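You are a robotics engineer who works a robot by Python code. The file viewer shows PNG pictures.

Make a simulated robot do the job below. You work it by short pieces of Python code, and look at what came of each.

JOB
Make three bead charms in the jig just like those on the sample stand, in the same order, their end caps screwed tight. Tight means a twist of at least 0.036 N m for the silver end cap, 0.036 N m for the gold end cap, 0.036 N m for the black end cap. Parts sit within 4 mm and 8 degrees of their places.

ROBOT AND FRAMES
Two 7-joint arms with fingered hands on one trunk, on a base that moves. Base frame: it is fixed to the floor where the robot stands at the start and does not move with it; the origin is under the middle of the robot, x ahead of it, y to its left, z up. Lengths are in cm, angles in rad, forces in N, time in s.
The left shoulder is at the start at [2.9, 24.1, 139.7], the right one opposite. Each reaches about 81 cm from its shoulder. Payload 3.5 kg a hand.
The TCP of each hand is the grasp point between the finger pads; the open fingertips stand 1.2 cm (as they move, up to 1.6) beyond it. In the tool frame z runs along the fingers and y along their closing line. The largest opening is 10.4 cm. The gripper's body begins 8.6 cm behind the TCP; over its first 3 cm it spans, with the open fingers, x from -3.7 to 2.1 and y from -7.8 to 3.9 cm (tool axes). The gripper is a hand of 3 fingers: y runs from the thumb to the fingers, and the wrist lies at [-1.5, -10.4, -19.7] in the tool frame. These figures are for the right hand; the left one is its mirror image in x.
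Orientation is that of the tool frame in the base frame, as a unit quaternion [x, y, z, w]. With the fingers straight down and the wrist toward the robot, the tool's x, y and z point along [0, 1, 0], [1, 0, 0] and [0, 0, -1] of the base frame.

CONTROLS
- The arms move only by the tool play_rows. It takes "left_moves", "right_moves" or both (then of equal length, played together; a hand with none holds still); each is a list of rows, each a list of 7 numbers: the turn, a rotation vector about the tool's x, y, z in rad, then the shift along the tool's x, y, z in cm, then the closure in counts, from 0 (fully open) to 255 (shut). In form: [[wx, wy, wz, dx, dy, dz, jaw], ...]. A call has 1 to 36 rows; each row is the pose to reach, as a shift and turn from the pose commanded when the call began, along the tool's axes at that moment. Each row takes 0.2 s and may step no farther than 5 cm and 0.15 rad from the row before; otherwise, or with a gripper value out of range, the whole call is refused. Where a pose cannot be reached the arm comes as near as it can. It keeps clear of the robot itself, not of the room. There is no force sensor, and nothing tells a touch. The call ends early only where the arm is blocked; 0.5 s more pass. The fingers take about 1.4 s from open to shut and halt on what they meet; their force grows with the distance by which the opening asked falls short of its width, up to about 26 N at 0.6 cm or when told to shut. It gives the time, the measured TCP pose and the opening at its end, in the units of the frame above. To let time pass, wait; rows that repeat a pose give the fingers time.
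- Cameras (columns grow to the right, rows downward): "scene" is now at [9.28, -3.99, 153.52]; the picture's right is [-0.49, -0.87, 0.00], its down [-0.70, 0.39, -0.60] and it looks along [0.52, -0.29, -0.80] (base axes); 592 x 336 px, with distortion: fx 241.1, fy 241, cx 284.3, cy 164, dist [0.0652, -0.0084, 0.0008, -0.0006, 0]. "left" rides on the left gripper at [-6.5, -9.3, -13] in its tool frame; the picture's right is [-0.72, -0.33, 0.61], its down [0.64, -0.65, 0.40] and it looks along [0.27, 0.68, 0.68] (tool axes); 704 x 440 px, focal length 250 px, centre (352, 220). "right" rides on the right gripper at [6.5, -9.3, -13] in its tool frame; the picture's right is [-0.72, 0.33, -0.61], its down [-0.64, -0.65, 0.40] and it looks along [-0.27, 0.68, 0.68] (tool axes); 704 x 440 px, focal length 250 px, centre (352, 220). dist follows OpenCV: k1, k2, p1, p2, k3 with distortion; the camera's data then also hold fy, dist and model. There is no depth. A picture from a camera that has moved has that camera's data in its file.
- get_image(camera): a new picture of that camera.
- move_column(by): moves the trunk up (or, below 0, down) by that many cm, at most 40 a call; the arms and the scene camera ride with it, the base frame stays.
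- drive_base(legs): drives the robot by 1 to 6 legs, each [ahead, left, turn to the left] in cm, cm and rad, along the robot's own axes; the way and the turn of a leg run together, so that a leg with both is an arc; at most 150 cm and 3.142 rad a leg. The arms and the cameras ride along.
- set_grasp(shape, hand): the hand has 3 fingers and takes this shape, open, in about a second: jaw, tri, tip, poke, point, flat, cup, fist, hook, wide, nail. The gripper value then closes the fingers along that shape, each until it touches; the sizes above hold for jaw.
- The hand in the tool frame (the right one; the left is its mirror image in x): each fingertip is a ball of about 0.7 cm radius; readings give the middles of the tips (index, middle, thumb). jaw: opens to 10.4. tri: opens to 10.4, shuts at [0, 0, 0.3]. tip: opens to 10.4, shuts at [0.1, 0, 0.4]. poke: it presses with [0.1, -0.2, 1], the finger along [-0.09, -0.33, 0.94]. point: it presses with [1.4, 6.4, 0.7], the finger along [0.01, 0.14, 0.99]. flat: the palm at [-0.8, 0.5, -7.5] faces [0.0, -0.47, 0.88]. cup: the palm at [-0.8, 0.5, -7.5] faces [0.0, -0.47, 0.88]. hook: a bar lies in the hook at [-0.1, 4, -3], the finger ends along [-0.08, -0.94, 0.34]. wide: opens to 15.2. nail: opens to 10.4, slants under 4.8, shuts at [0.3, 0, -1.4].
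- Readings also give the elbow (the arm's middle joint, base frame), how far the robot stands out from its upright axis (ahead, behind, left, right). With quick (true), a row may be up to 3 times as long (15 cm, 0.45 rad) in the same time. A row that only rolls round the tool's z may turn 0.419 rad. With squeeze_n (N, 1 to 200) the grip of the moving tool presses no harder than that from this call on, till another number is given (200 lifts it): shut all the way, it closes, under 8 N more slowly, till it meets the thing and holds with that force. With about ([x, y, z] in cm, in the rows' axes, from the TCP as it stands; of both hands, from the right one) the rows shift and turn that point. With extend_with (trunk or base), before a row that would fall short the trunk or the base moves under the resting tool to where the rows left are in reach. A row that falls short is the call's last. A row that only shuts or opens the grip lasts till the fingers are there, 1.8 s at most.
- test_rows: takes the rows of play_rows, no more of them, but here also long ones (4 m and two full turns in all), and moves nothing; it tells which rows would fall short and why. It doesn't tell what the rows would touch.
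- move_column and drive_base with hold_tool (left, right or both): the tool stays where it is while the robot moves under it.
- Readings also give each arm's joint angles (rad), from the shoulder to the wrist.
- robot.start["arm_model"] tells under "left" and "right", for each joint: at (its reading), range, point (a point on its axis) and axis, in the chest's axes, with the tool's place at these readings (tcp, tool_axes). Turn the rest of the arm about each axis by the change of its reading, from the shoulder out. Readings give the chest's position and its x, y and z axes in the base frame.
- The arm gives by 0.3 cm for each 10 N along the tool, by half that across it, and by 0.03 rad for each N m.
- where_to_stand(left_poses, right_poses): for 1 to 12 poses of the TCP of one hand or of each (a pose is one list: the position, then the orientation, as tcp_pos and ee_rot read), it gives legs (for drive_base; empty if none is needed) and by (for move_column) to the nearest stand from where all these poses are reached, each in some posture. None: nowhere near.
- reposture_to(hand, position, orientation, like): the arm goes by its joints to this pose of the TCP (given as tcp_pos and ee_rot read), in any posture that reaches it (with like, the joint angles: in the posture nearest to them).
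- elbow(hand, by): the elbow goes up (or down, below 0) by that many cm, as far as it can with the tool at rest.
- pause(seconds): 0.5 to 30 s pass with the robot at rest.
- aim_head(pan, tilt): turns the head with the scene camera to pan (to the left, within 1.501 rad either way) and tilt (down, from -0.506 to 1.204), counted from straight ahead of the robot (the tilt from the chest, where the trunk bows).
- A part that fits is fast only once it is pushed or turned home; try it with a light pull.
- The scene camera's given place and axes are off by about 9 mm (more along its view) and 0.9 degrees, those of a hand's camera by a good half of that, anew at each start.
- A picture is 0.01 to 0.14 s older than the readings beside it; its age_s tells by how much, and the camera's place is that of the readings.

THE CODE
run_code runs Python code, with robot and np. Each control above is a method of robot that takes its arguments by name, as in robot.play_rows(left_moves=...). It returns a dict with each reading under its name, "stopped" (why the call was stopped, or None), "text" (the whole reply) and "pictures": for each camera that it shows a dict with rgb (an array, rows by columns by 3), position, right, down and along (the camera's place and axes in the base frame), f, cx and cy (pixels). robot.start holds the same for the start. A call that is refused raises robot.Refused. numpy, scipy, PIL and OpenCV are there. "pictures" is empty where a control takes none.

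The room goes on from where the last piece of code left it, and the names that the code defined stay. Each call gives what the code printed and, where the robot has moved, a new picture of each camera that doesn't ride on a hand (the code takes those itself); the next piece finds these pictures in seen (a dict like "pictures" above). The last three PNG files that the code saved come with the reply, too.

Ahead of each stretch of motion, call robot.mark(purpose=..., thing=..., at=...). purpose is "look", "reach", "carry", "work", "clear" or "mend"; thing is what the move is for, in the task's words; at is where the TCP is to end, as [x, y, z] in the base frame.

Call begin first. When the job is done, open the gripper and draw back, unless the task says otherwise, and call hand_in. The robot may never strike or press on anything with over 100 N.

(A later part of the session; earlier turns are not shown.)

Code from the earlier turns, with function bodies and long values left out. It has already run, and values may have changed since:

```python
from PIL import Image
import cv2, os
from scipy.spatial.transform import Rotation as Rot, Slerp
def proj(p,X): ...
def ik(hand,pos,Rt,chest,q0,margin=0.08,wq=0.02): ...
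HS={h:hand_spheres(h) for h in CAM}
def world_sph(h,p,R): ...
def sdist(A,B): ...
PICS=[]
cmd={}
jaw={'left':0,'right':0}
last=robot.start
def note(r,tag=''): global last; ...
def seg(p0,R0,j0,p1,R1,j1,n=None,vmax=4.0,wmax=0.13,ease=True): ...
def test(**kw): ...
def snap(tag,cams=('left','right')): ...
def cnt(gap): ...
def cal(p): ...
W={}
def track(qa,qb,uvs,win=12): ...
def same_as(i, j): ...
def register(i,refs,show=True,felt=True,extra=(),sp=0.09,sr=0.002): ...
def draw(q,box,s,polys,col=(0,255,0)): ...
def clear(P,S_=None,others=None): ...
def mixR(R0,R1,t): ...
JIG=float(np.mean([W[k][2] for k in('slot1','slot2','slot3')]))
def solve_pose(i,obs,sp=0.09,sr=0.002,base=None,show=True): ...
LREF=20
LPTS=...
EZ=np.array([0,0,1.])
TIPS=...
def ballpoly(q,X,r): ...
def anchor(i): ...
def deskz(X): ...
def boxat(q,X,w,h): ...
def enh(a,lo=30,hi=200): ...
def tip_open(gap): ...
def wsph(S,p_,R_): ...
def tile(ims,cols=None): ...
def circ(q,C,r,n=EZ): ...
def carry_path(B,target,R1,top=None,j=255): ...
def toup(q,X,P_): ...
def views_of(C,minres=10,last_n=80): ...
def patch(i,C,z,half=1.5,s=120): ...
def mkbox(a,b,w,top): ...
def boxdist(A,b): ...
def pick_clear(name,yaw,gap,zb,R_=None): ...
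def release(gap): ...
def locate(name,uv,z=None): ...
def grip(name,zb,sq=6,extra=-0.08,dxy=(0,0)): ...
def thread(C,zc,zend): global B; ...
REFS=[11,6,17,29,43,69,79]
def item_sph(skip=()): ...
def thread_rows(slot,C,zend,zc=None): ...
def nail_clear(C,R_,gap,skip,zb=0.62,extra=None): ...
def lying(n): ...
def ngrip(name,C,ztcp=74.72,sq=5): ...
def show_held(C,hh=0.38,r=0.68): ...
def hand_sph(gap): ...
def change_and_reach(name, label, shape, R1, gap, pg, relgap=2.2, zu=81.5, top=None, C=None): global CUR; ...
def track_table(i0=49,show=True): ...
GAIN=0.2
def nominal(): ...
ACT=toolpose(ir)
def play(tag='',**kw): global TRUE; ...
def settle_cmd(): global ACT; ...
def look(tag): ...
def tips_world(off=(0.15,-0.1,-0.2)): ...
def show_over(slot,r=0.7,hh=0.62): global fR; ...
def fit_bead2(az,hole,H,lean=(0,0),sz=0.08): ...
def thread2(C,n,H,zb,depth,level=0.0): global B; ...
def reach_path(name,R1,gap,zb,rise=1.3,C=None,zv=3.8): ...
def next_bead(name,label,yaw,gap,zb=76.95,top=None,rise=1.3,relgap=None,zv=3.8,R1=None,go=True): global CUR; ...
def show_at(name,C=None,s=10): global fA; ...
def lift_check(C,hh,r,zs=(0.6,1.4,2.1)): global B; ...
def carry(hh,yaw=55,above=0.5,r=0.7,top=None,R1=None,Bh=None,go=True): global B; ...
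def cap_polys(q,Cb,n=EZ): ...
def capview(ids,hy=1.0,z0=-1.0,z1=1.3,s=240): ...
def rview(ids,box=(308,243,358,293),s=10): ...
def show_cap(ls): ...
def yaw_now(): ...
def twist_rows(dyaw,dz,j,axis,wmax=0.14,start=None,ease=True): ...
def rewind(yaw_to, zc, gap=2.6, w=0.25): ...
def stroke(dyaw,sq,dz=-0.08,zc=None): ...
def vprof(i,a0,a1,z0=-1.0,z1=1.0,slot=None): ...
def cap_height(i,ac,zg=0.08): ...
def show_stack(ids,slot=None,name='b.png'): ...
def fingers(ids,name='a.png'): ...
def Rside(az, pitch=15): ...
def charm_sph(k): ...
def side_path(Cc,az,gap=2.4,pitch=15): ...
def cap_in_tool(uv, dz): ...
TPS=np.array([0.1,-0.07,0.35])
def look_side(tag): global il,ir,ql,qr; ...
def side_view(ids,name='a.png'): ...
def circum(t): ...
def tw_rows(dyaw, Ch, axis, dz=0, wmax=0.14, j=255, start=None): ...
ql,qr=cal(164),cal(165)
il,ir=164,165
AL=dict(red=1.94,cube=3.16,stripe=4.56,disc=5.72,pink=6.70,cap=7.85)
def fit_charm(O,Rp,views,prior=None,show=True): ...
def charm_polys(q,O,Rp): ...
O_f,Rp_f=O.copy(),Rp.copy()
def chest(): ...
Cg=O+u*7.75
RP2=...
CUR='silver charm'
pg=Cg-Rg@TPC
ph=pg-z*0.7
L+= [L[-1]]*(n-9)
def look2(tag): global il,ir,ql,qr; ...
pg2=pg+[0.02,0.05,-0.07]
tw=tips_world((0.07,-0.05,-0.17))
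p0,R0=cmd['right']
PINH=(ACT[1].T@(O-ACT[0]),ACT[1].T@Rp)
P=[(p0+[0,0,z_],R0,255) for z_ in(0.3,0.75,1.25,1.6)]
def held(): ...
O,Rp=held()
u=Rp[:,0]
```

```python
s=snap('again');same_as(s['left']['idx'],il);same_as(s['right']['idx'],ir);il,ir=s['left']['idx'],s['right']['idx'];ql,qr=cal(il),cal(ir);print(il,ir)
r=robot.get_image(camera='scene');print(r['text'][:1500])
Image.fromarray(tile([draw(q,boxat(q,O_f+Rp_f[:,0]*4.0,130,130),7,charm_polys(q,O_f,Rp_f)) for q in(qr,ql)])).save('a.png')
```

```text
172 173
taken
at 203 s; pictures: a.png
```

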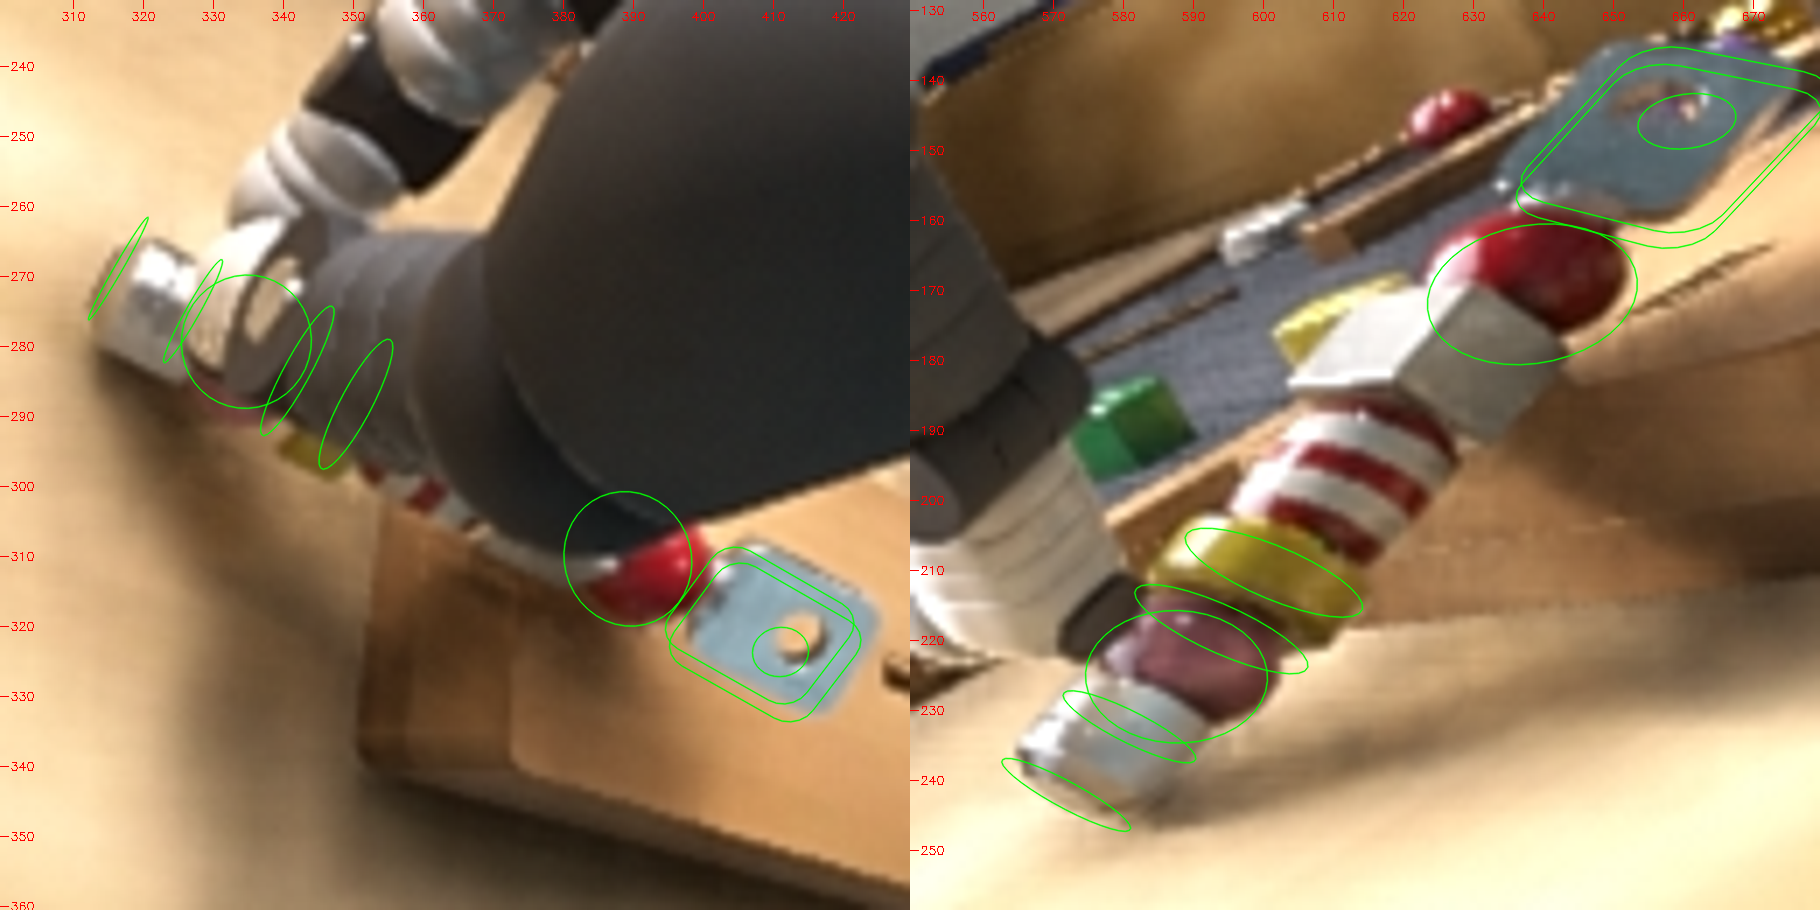

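```python
L_=[(p['idx'],p['tag'],p['read']['t']) for p in PICS if p['cam']=='right' and p['idx']>=70];print(L_)
ids=[i for i,t,_ in L_ if t in('grip','lift','over','thread') and i<150]
ims=[]
for i in ids:
    a=enh(np.array(Image.fromarray(PICS[i]['rgb'][245:290,315:365]).resize((300,270),Image.BICUBIC)),0,230).copy()
    for x in range(30,300,60): cv2.line(a,(x,0),(x,270),(0,255,0),1)
    for y in range(30,270,60): cv2.line(a,(0,y),(300,y),(0,255,0),1)
    cv2.putText(a,f"{i} {PICS[i]['tag']} {PICS[i]['read']['t']}",(4,16),0,0.55,(255,0,0),2);ims.append(a)
while len(ims)%6: ims.append(ims[0]*0)
Image.fromarray(tile(ims,6)).save('a.png')
```

```text
[(71, 'atbead', 68.6), (73, 'grip', 70.0), (75, 'over', 72.0), (77, 'thread', 73.2), (79, 'at', 77.0), (81, 'grip', 79.0), (83, 'over', 81.5), (85, 'thread', 82.5), (87, 'at', 86.7), (89, 'grip', 88.7), (91, 'over', 91.4), (93, 'thread', 92.5), (95, 'at', 96.5), (97, 'grip', 98.1), (99, 'lift', 99.3), (101, 'at', 106.9), (103, 'grip', 108.4), (105, 'lift', 109.4), (107, 'over', 112.8), (109, 'thread', 114.0), (111, 'at', 121.7), (113, 'grip', 123.3), (115, 'over', 125.8), (117, 'thread', 127.1), (119, 'at', 130.7), (121, 'grip', 132.2), (123, 'lift', 133.2), (125, 'over', 135.5), (127, 'thread', 136.7), (129, 'seatcap', 137.5), (131, 'twist', 140.1), (133, 'rewound', 144.3), (135, 'twist', 149.7), (137, 'rew', 153.7), (139, 'twist', 158.9), (141, 'pull', 159.7), (143, 'twist', 169.9), (145, 'backoff', 171.9), (147, 'side', 174.9), (149, 'sidegrip', 176.6), (151, 'sidegrip', 179.6), (153, 'tri', 185.8), (155, 'tri at', 187.8), (157, 'tri grip', 189.3), (159, 'twist', 191.6), (161, 'ease', 192.7), (163, 'free', 194.3), (165, 'fallen', 194.3), (167, 'at', 199.1), (169, 'grip', 201.0), (171, 'lift', 202.6), (173, 'again', 202.6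)]
at 203 s; pictures: a.png
```

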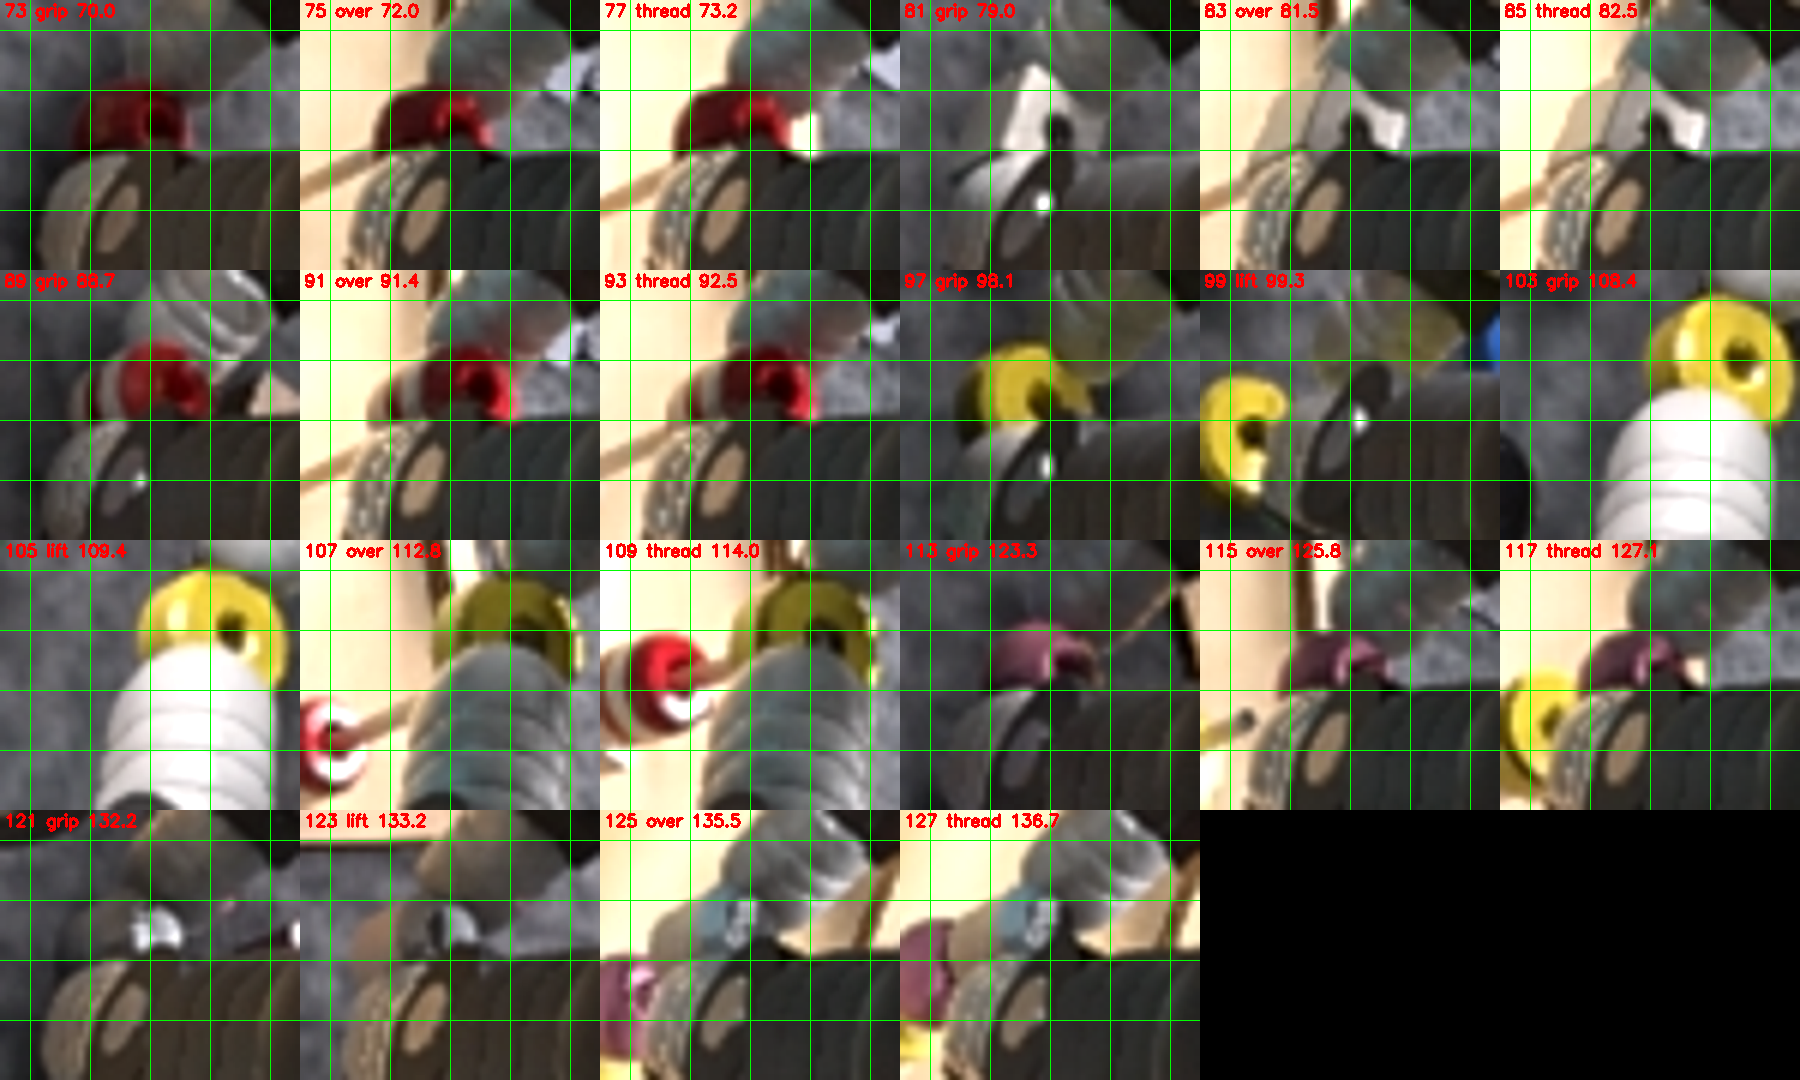

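```python
Image.fromarray(tile([draw(cal(166),(555,125,685,255),7,charm_polys(cal(166),O_f,Rp_f)),draw(ql,(555,125,685,255),7,[])])).save('a.png')
Image.fromarray(draw(qr,(305,250,435,340),12,[])).save('b.png')
print(LREF,len(LPTS))
t=track(PICS[166],PICS[172],np.array([[598,164],[585,186],[610,172],[660,160],[615,215],[625,144.]]),7);print(t)
```

```text
20 33
[[ 0.13   0.04   0.988]
 [ 0.733 -0.576  0.764]
 [-0.642  0.244  0.986]
 [-2.212 -2.031  0.723]
 [ 1.795 -0.392  0.966]
 [ 0.139 -0.076  0.996]]
at 203 s; pictures: a.png, b.png
```

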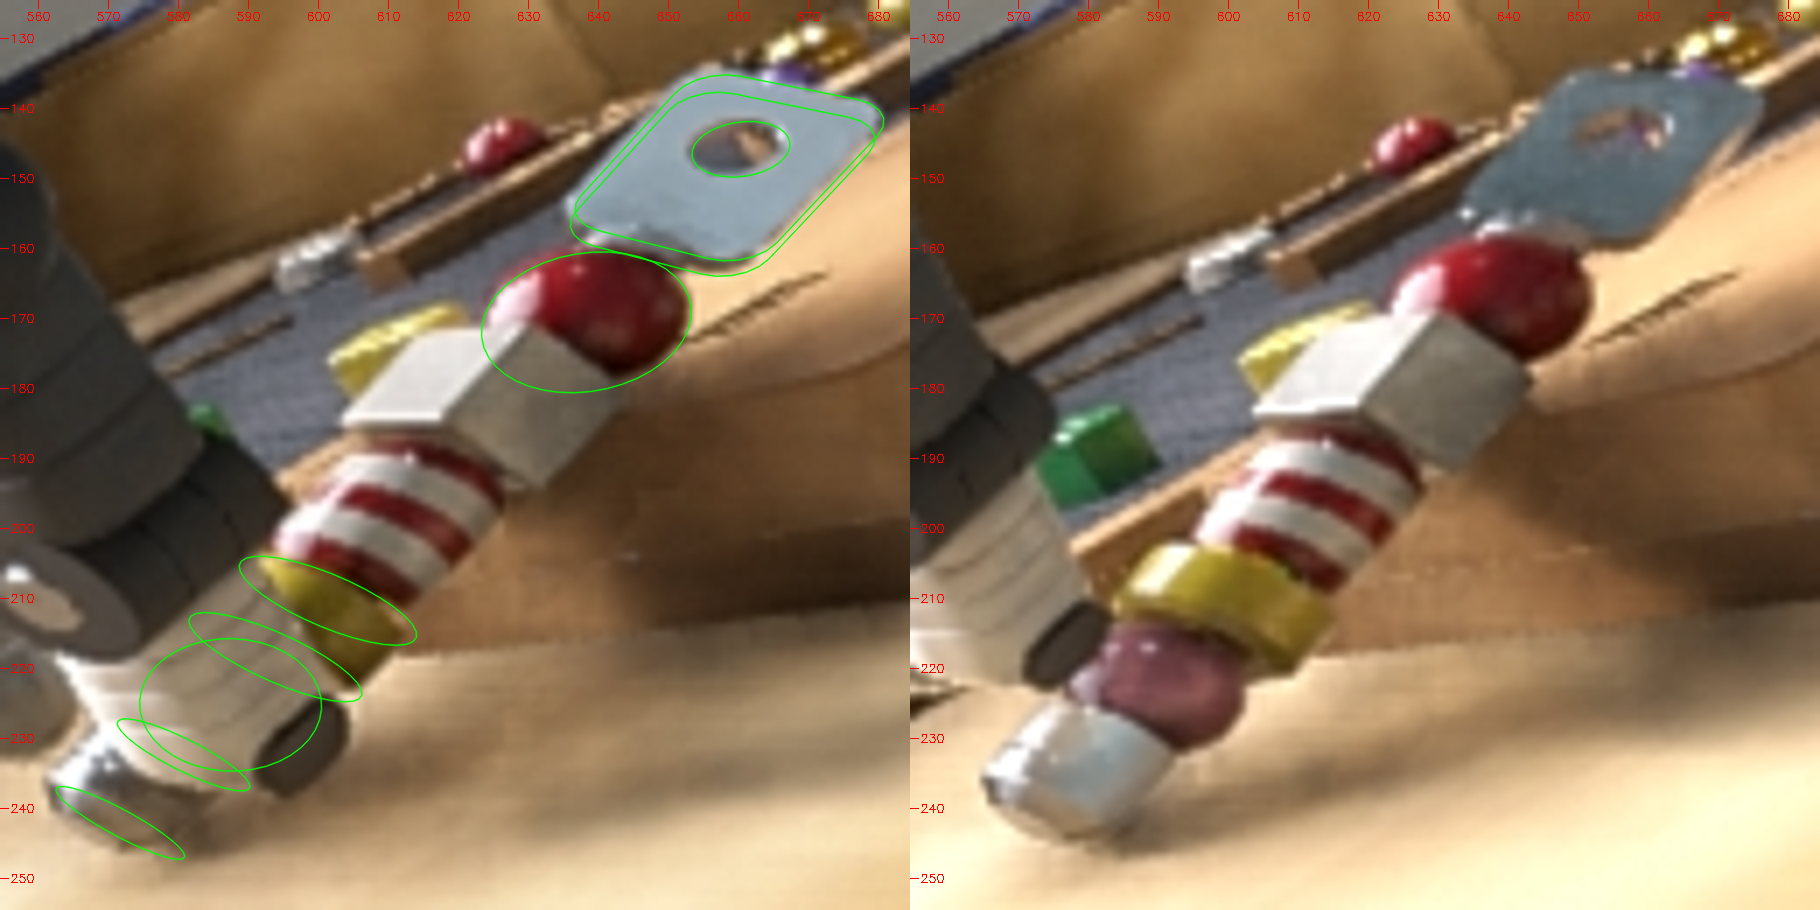

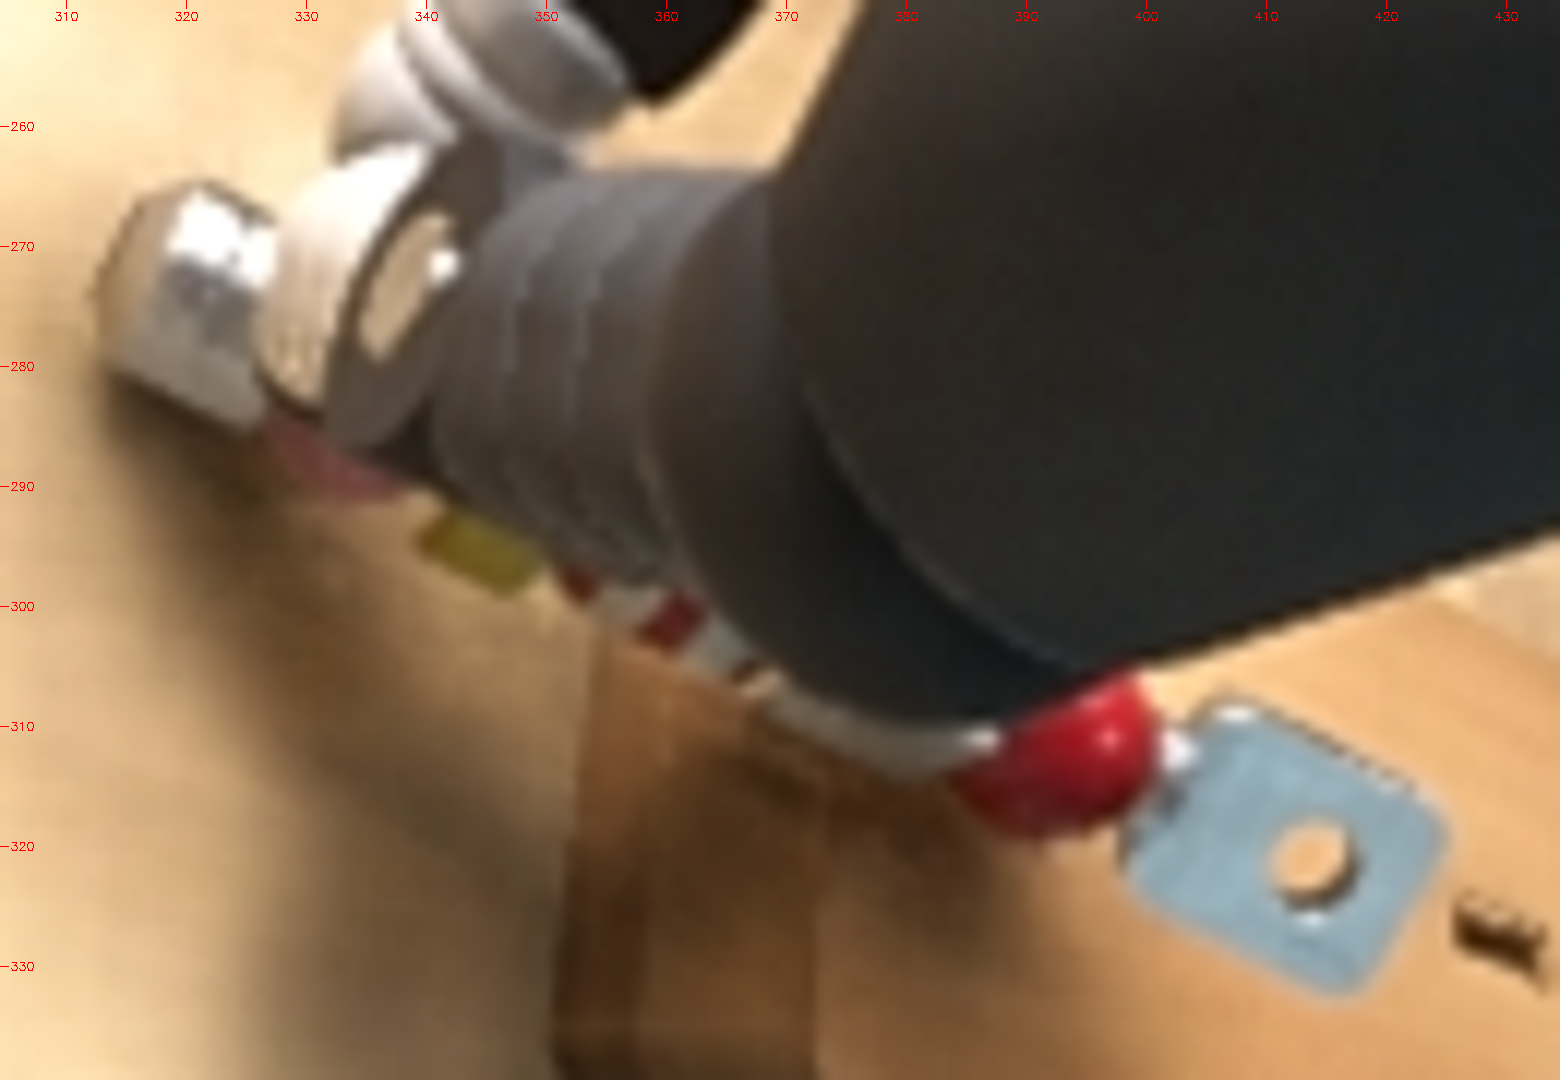

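```python
u=Rp_f[:,0]
obs=[(O_f+Rp_f[:,2]*0.15*np.sign((ql['position']-O_f)@Rp_f[:,2]),(660.3,145.6),0.4),(O_f+u*1.94,(638.5,170),0.6),(O_f+u*8.25,(571,241.2),0.7)]
solve_pose(166,obs)
for i in(168,170,172): same_as(i,166)
ql=cal(172)
vl=dict(eye=(656.5,143.3),pts=[(1.94,(637.7,167.5)),(6.7,(590,222.5)),(7.8,(578.3,234.2))],edge=[(652,134.3),(668,135.5),(676.3,139.5),(668,151),(657,160),(634,153),(642,142.5)])
vr=dict(eye=(414,321.5),pts=[(1.94,(392,311)),(7.8,(321.7,274.5)),(6.7,(334.8,282))],edge=[(412,308.7),(422,314.7),(423.3,323),(419.5,330),(412,331.7),(403,327),(398,321.5)])
O,Rp=fit_charm(O_f,Rp_f,[(ql,vl),(qr,vr)]);print(O,Rp.T);u=Rp[:,0]
for k,a in AL.items(): print(k,O+u*a)
print('lowest',(O+u*8.25)[2]-0.6*np.sqrt(1-u[2]**2))
Image.fromarray(tile([draw(ql,(555,125,685,255),7,charm_polys(ql,O,Rp)),draw(qr,(305,230,435,360),7,charm_polys(qr,O,Rp))])).save('a.png')
```

```text
reg 166 left 3 med 0.64 max 0.65 [-0.004  0.024 -0.005] [-0.408 -0.071 -0.191]
fit cost 15.4 sd [0.017 0.028 0.013] [2.895 0.639 0.24 ] dil [-0.246  0.119]
[ 48.436 -20.843  79.264] [[ 0.307  0.855 -0.417]
 [-0.79  -0.016 -0.613]
 [-0.531  0.518  0.671]]
red [ 49.031 -19.184  78.454]
cube [ 49.405 -18.14   77.944]
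stripe [ 49.834 -16.943  77.36 ]
disc [ 50.19  -15.95   76.876]
pink [ 50.49  -15.112  76.466]
cap [ 50.843 -14.128  75.986]
lowest 75.2741681668808
at 203 s; pictures: a.png
```

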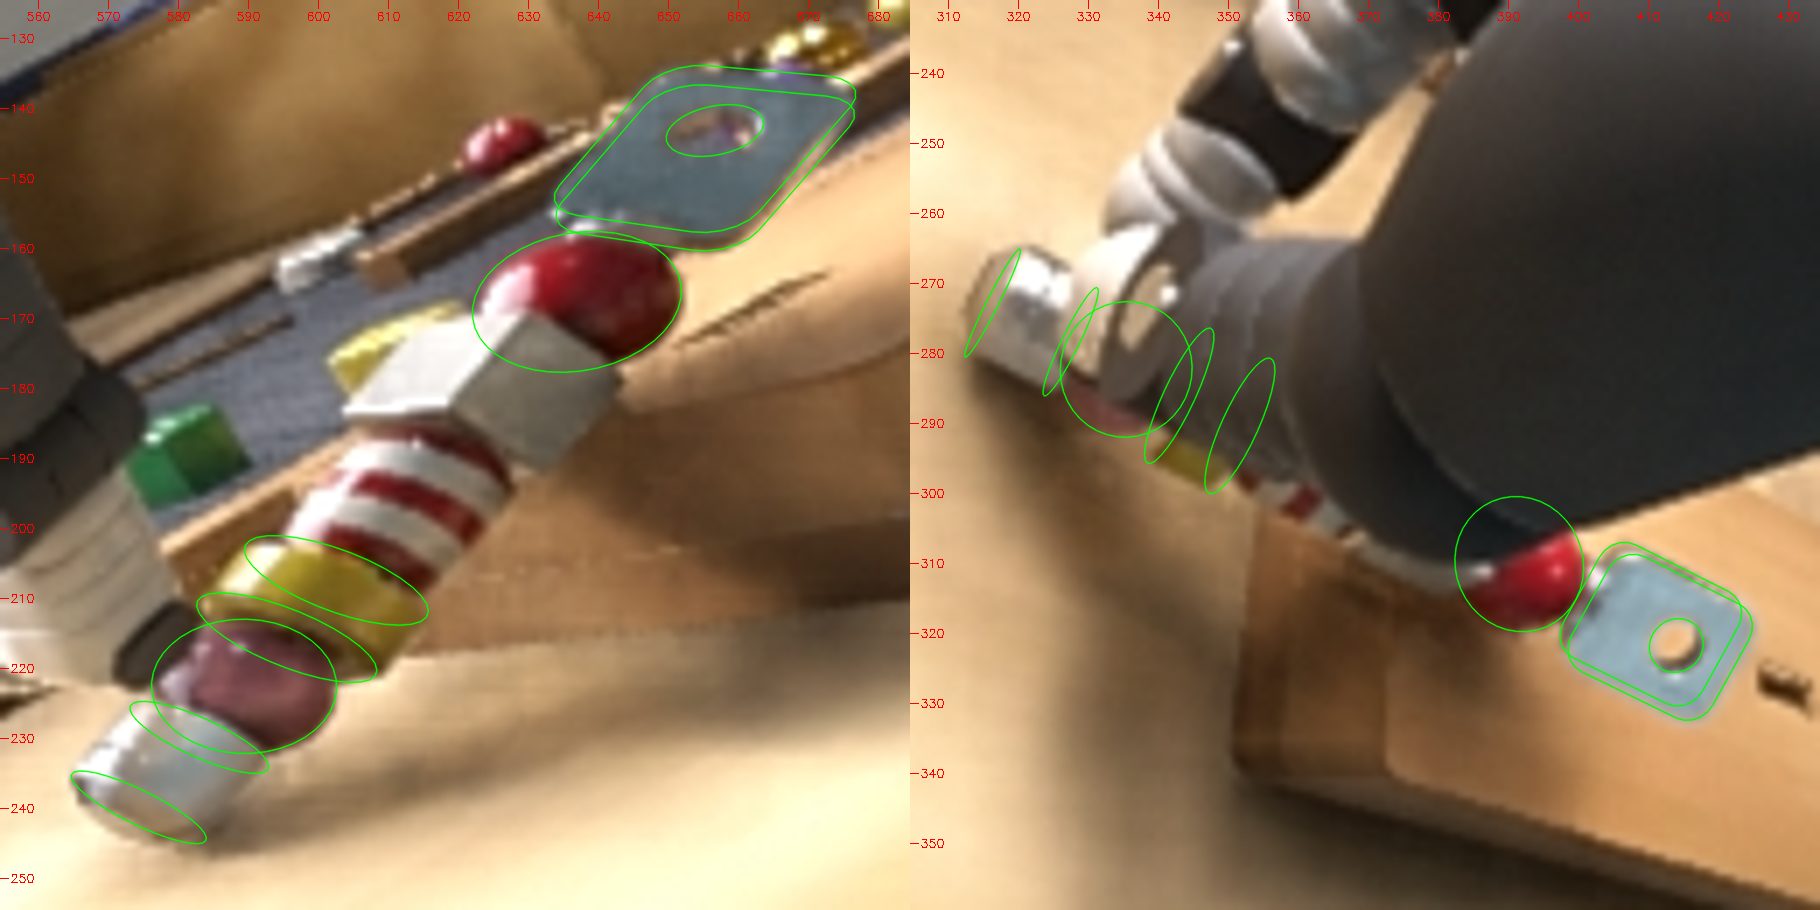

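```python
ray=O+u*6.7-qr['position'];ray/=np.linalg.norm(ray);O=O+ray*0.07;O_f,Rp_f=O.copy(),Rp.copy();Cg=O+u*6.7
uh=u*[1,1,0];uh/=np.linalg.norm(uh);th=10;y=np.cross(uh,EZ);z=-uh*np.sin(np.radians(th))-EZ*np.cos(np.radians(th));Rg=np.c_[np.cross(y,z),y,z];pg=Cg-Rg@TPS
p0,R0=cmd['right'];j=cnt(2.2);print(GAIN,pg,pg-p0)
robot.mark(purpose='mend',thing=CUR,at=[float(v) for v in pg])
play('reach',right=[(p0+[0,0,0.1],R0,j),(p0+(pg-p0)*[.5,.5,0]+[0,0,0.15],mixR(R0,Rg,.5),j),(p0+(pg-p0)*[.9,.9,.35],Rg,j),(p0+(pg-p0)*[1,1,.8],Rg,j),(pg,Rg,j)])
def look3(tag,lref=166):
    global ql,qr,il,ir
    s=snap(tag);il,ir=s['left']['idx'],s['right']['idx'];same_as(il,lref);register(ir,REFS);anchor(ir);ql,qr=cal(il),cal(ir);print('pics',il,ir,'tips',last['right_fingertips']);settle_cmd()
look3('at');print('pink in hand',ACT[1].T@(Cg-ACT[0]),proj(qr,Cg),'neutral px',proj(qr,ACT[0]+ACT[1]@TPS))
tw=tips_world((0.07,-0.05,-0.17))
Image.fromarray(tile([draw(qr,(305,230,375,300),12,charm_polys(qr,O,Rp)+[ballpoly(qr,t,0.7) for t in tw]),draw(ql,(550,185,620,255),12,charm_polys(ql,O,Rp)+[ballpoly(ql,t,0.7) for t in tw])])).save('a.png')
```

```text
0.2 [ 50.56  -15.217  76.778] [-0.632 -0.918 -1.05 ]
reach right t 204.7 pos [ 50.54 -15.28  76.52] err [-0.02  -0.063 -0.258] roterr [ 0.001 -0.     0.002] gap 2.12 q [1.332, 0.218, -1.658, 1.817, 0.559, -1.888, 1.843]
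reg 175 right 37 med err 0.21 max 2.1 [ 0.006  0.038 -0.021] [0.278 0.383 0.772]
pics 174 175 tips [[-0.02, 1.8, 0.42], [-0.9, -0.39, -4.7], [-0.04, -1.97, 0.25]]
actual - nominal [-0.039 -0.097  0.028]
pink in hand [ 0.2   -0.066  0.329] [337.36  266.862] neutral px [338.244 267.835]
at 205 s; pictures: scene, a.png
```

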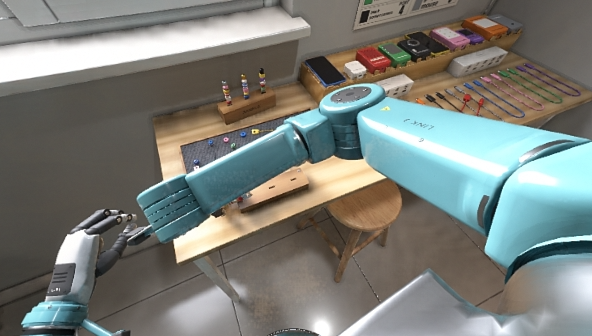

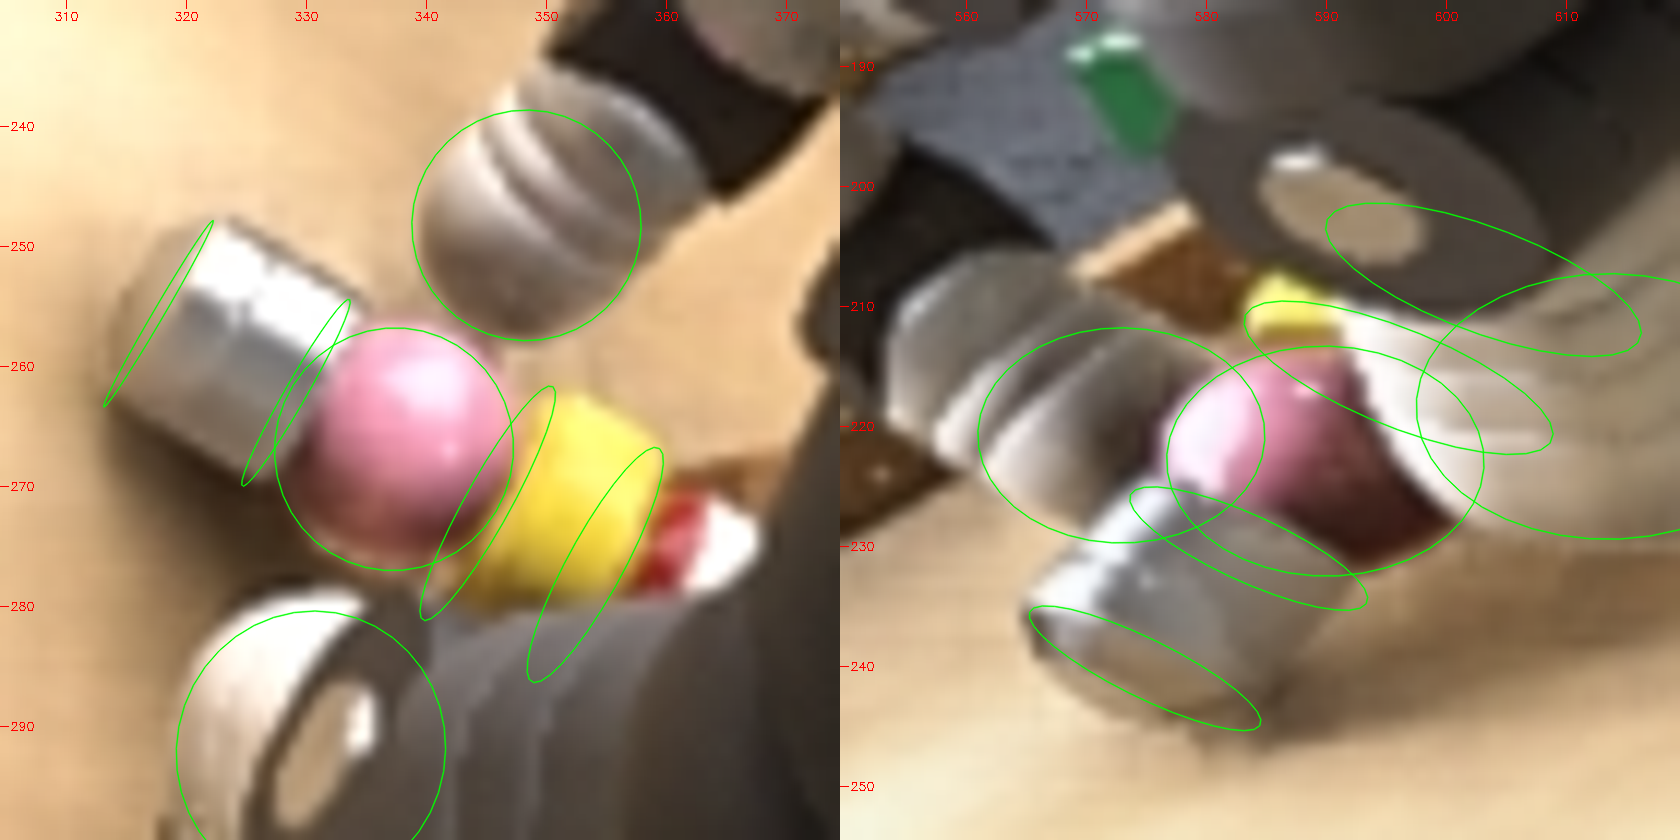

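```python
p0,R0=cmd['right'];i0=ir
P=[(p0,R0,255),(p0,R0,255)]+[(p0+[0,0,z_]-uh*h_,R0,255) for z_,h_ in((0.3,-0.1),(0.9,-0.3),(1.6,-0.4),(2.2,-0.4),(2.5,-0.4))]
robot.mark(purpose='mend',thing=CUR,at=[float(v) for v in P[-1][0]]);play('lift',right=P,squeeze_n=5);look3('lift')
Image.fromarray(tile([draw(qr,(305,230,435,360),7,[circ(qr,ACT[0]+ACT[1]@TPS,0.1)]),draw(ql,(545,125,700,255),7,[])])).save('a.png')
```

```text
lift right t 207.2 pos [ 50.84 -14.83  79.28] err [0.151 0.027 0.027] roterr [ 0.001 -0.001  0.001] gap 0.79 q [1.395, 0.206, -1.644, 1.84, 0.627, -1.92, 1.852]
reg 177 right 54 med err 0.21 max 2.2 [-0.014 -0.05   0.014] [-1.482  0.342  2.033]
pics 176 177 tips [[0.18, 0.99, 0.43], [-0.76, -0.34, -5.65], [0.02, -1.42, 0.38]]
actual - nominal [ 0.112 -0.007  0.12 ]
at 207 s; pictures: scene
```

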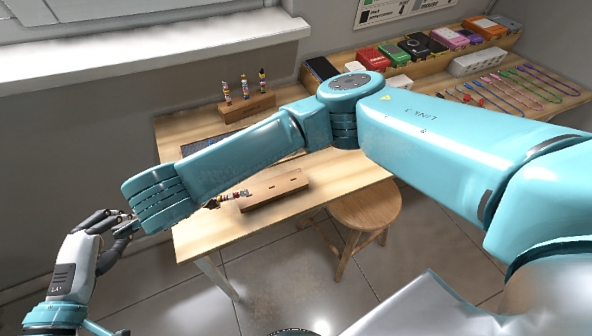

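```python
i1=ir;s=snap('again');same_as(s['left']['idx'],il);same_as(s['right']['idx'],ir);il,ir=s['left']['idx'],s['right']['idx'];ql,qr=cal(il),cal(ir);print(il,ir)
Image.fromarray(tile([draw(qr,(305,230,445,360),6,[circ(qr,ACT[0]+ACT[1]@TPS,0.1)]),draw(ql,(535,105,690,235),6,[])])).save('a.png');fingers([i0,i1,ir],'b.png')
```

```text
178 179
at 207 s; pictures: a.png, b.png
```

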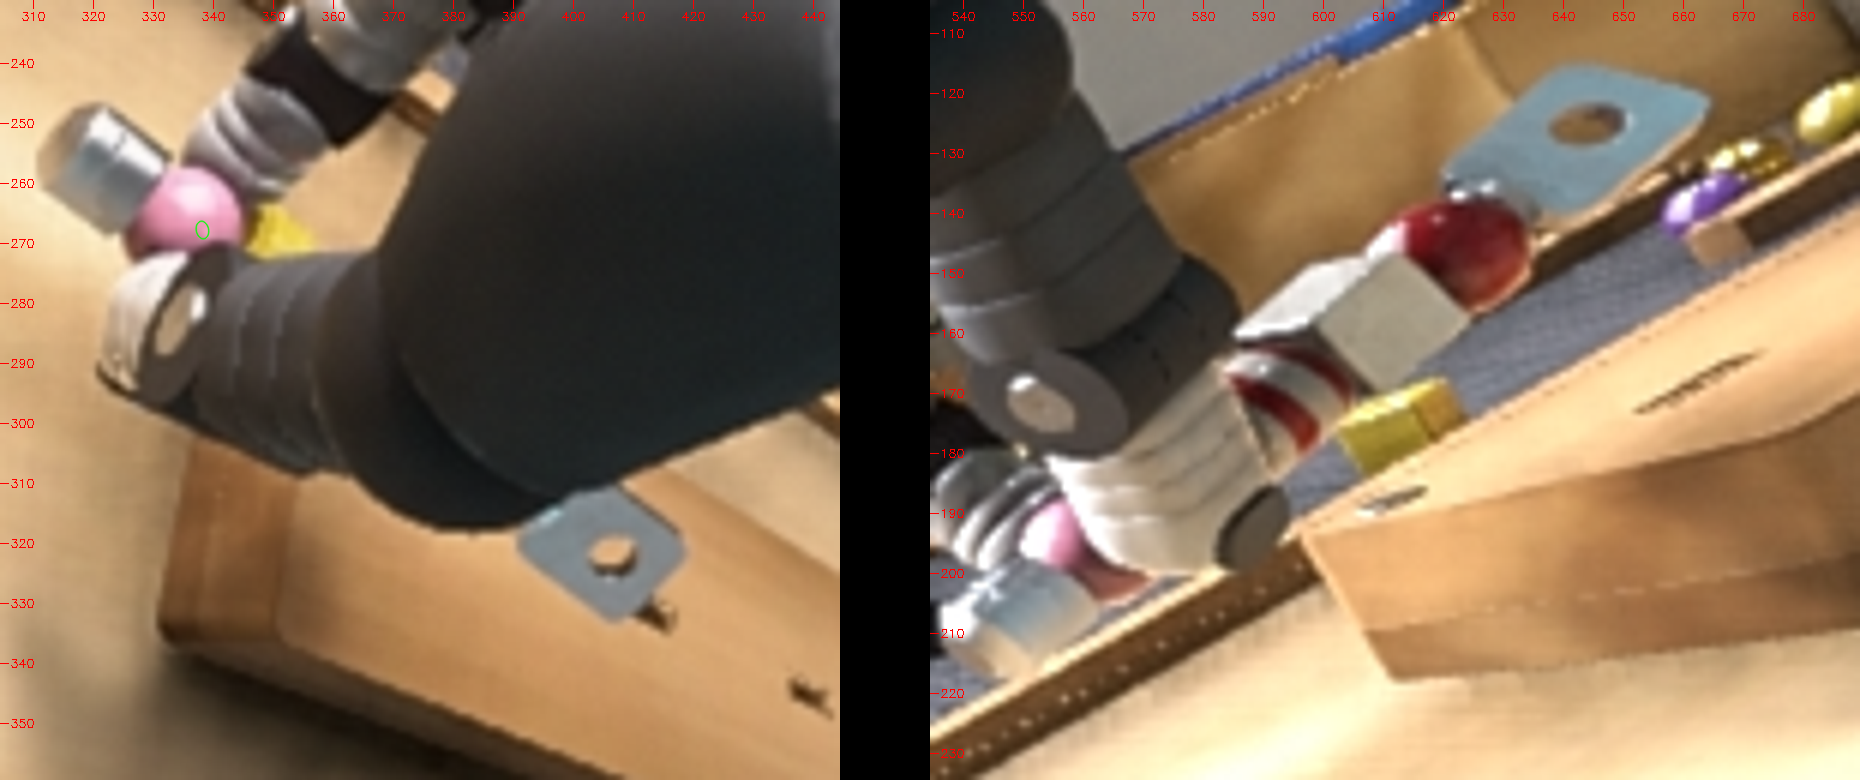

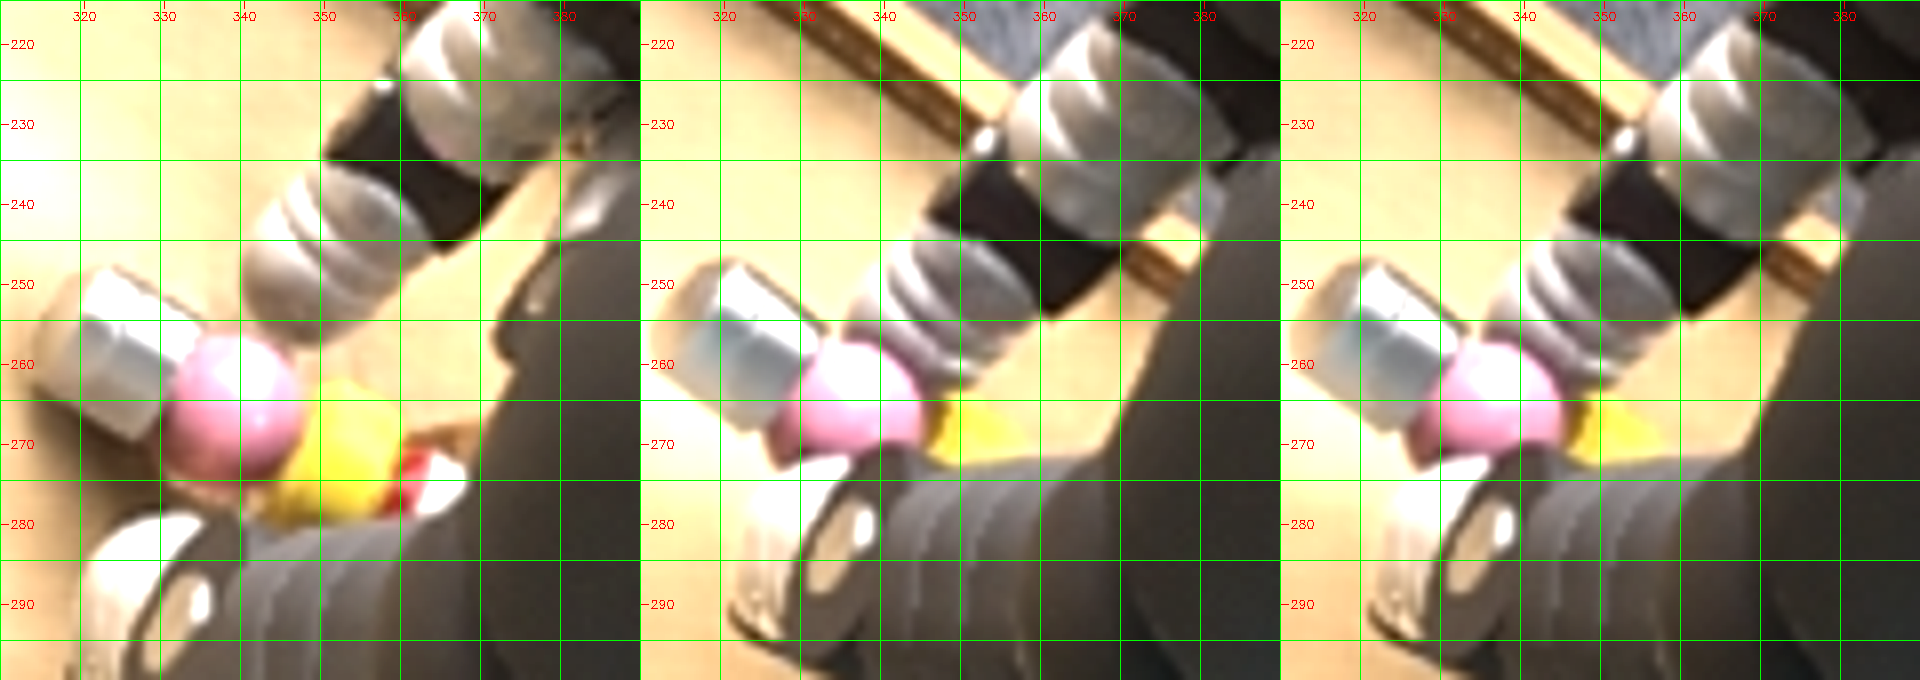

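```python
vl=dict(eye=(643.8,125.2),pts=[(1.94,(620.7,147.5)),(7.8,(549,207.5))],edge=[(643,115.2),(656,118),(664.3,122.5),(653,133.5),(638,141),(619.8,134),(629,122.5)])
vr=dict(eye=(406.5,322),pts=[(7.8,(321.7,257.6)),(6.7,(335.3,267))],edge=[(412,313),(418.3,320),(413,329),(406,333),(398,327.5),(390.5,320)])
O,Rp=fit_charm(O_f+[0,0.3,1.5],Rp_f,[(ql,vl),(qr,vr)]);print(O,Rp.T);u=Rp[:,0]
PINH=(ACT[1].T@(O-ACT[0]),ACT[1].T@Rp);print('in hand',PINH[0],PINH[1].T,'pink',PINH[0]+PINH[1][:,0]*6.7)
Image.fromarray(tile([draw(qr,(305,230,445,360),6,charm_polys(qr,O,Rp)),draw(ql,(535,105,690,235),6,charm_polys(ql,O,Rp))])).save('a.png')
Rt=RP2@PINH[1].T;pt=np.r_[W['slot1'][:2],JIG+0.7+0.7]-Rt@PINH[0];print(pt,Rt.T)
p0,R0=cmd['right'];print(Rot.from_matrix(Rt@R0.T).as_rotvec())
q=np.array(last['right_joint angles']);print(ik('right',pt,Rt,chest(),q))
# new stand for the left hand's camera
pl,Rl=cmd['left'];cl_=cal(166)['position'];dR=Rot.from_euler('z',-15.5,degrees=True).as_matrix();cn=np.array([40,-1.5,82.6]);LNEW=(cn+dR@(pl-cl_),dR@Rl);print(LNEW[0]);print(ik('left',*LNEW,chest(),np.array(last['left_joint angles'])))
```

```text
fit cost 23.0 sd [0.016 0.028 0.016] [4.268 0.603 0.288] dil [ 0.044 -0.102]
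[ 48.256 -20.453  80.787] [[ 0.368  0.887 -0.277]
 [-0.717  0.081 -0.692]
 [-0.592  0.454  0.666]]
in hand [-6.295 -0.505 -0.324] [[ 0.993  0.046  0.105]
 [-0.043 -0.702  0.711]
 [ 0.107 -0.71  -0.696]] pink [ 0.361 -0.196  0.382]
[ 49.071 -21.889  85.062] [[-0.11  -0.032  0.993]
 [ 0.637 -0.769  0.046]
 [ 0.763  0.638  0.105]]
[ 1.508 -1.097 -0.328]
(array([-0.351, -0.114, -0.186,  2.039,  0.166,  0.183,  1.236]), np.float64(0.0012581063575411256))
[56.472 -7.832 80.557]
(array([ 0.398,  0.511, -0.752,  1.784, -0.958,  0.008,  1.661]), np.float64(3.377588781461835e-05))
at 207 s; pictures: a.png
```

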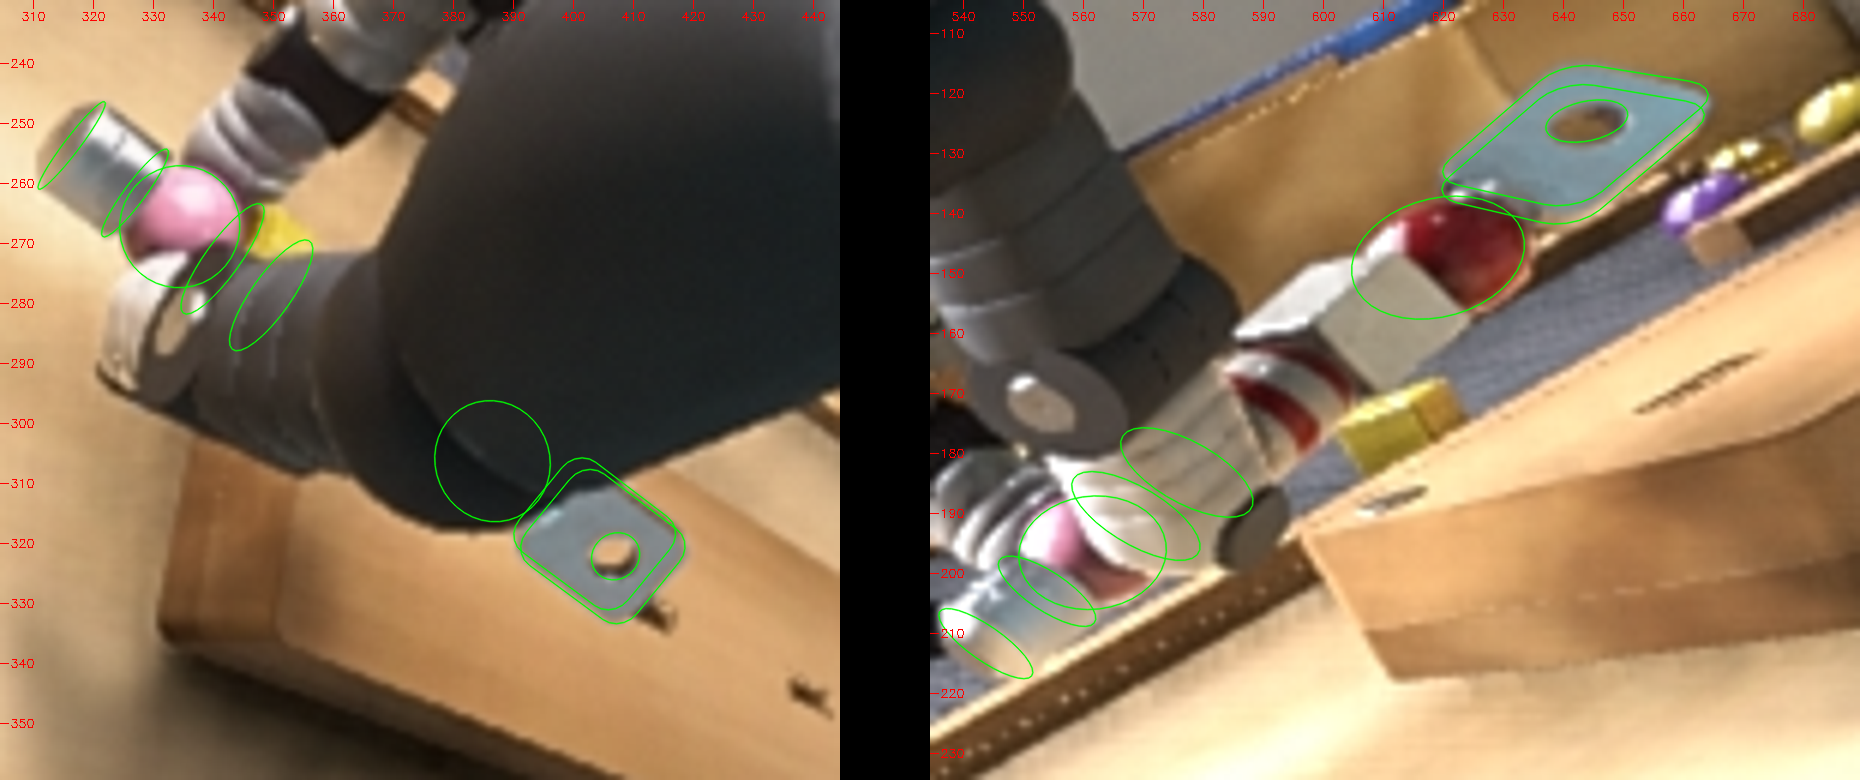

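```python
p0,R0=cmd['right'];eh=PINH[0]-0.7*PINH[1][:,0];e0=p0+R0@eh;e1=np.r_[W['slot1'][:2],JIG+1.2]
def swing(R0,R1,e0,e1,eh,bump=0.8,wmax=0.11,j=255):
    a=Rot.from_matrix(R1@R0.T).magnitude();n=int(np.ceil(a/wmax+2));w=np.ones(n);w[[0,-1]]=0.3;w[[1,-2]]=0.7;t=np.cumsum(w)/w.sum();out=[]
    for t_ in t:
        R_=mixR(R0,R1,t_);e=e0+(e1-e0)*[t_,t_,t_**2]+[0,0,bump*np.sin(np.pi*t_)];out.append((e-R_@eh,R_,j))
    return out
P=swing(R0,Rt,e0,e1,eh);n=len(P);pl,Rl=cmd['left']
L=[(pl,Rl,250)]*(n-8)+seg(pl,Rl,250,*LNEW,250,n=8)
print(n,[round(float(sdist(wsph(tip_open(1.3),a[0],a[1]),world_sph('left',b[0],b[1]))),1) for a,b in zip(P,L)])
print(clear(P,S_=tip_open(1.3))[0])
r=test(right=P,left=L)
```

```text
20 [6.7, 7.7, 9.3, 10.9, 12.5, 13.7, 14.1, 14.5, 14.9, 15.3, 15.9, 16.4, 16.4, 15.8, 15.3, 14.9, 14.5, 14.2, 13.7, 13.5]
[3.2 3.8 4.6 5.4 6.1 6.9 7.5 8.2 8.8 9.1 8.3 8.3 8.5 8.4 8.3 7.9 6.8 5.6 4.7 4.3]
right hand would fall short: row 19, 20 (row 19: joint 7 at its end (1 is at the shoulder); short by 0.5 cm and 0.07 rad; another posture of the arm reaches the last pose; with extend_with the robot looks for a place from which the rows are in reach)
left fingertips at the last pose, as now bent (base frame): [[56.7, -8.9, 80.9], [57.8, -7.7, 80.5], [56.1, -7.9, 79.5]]
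right fingertips at the last pose, as now bent (base frame): [[50.0, -22.4, 85.8], [44.6, -25.3, 84.2], [48.4, -20.7, 85.6]]
at 207 s; pictures: scene
```

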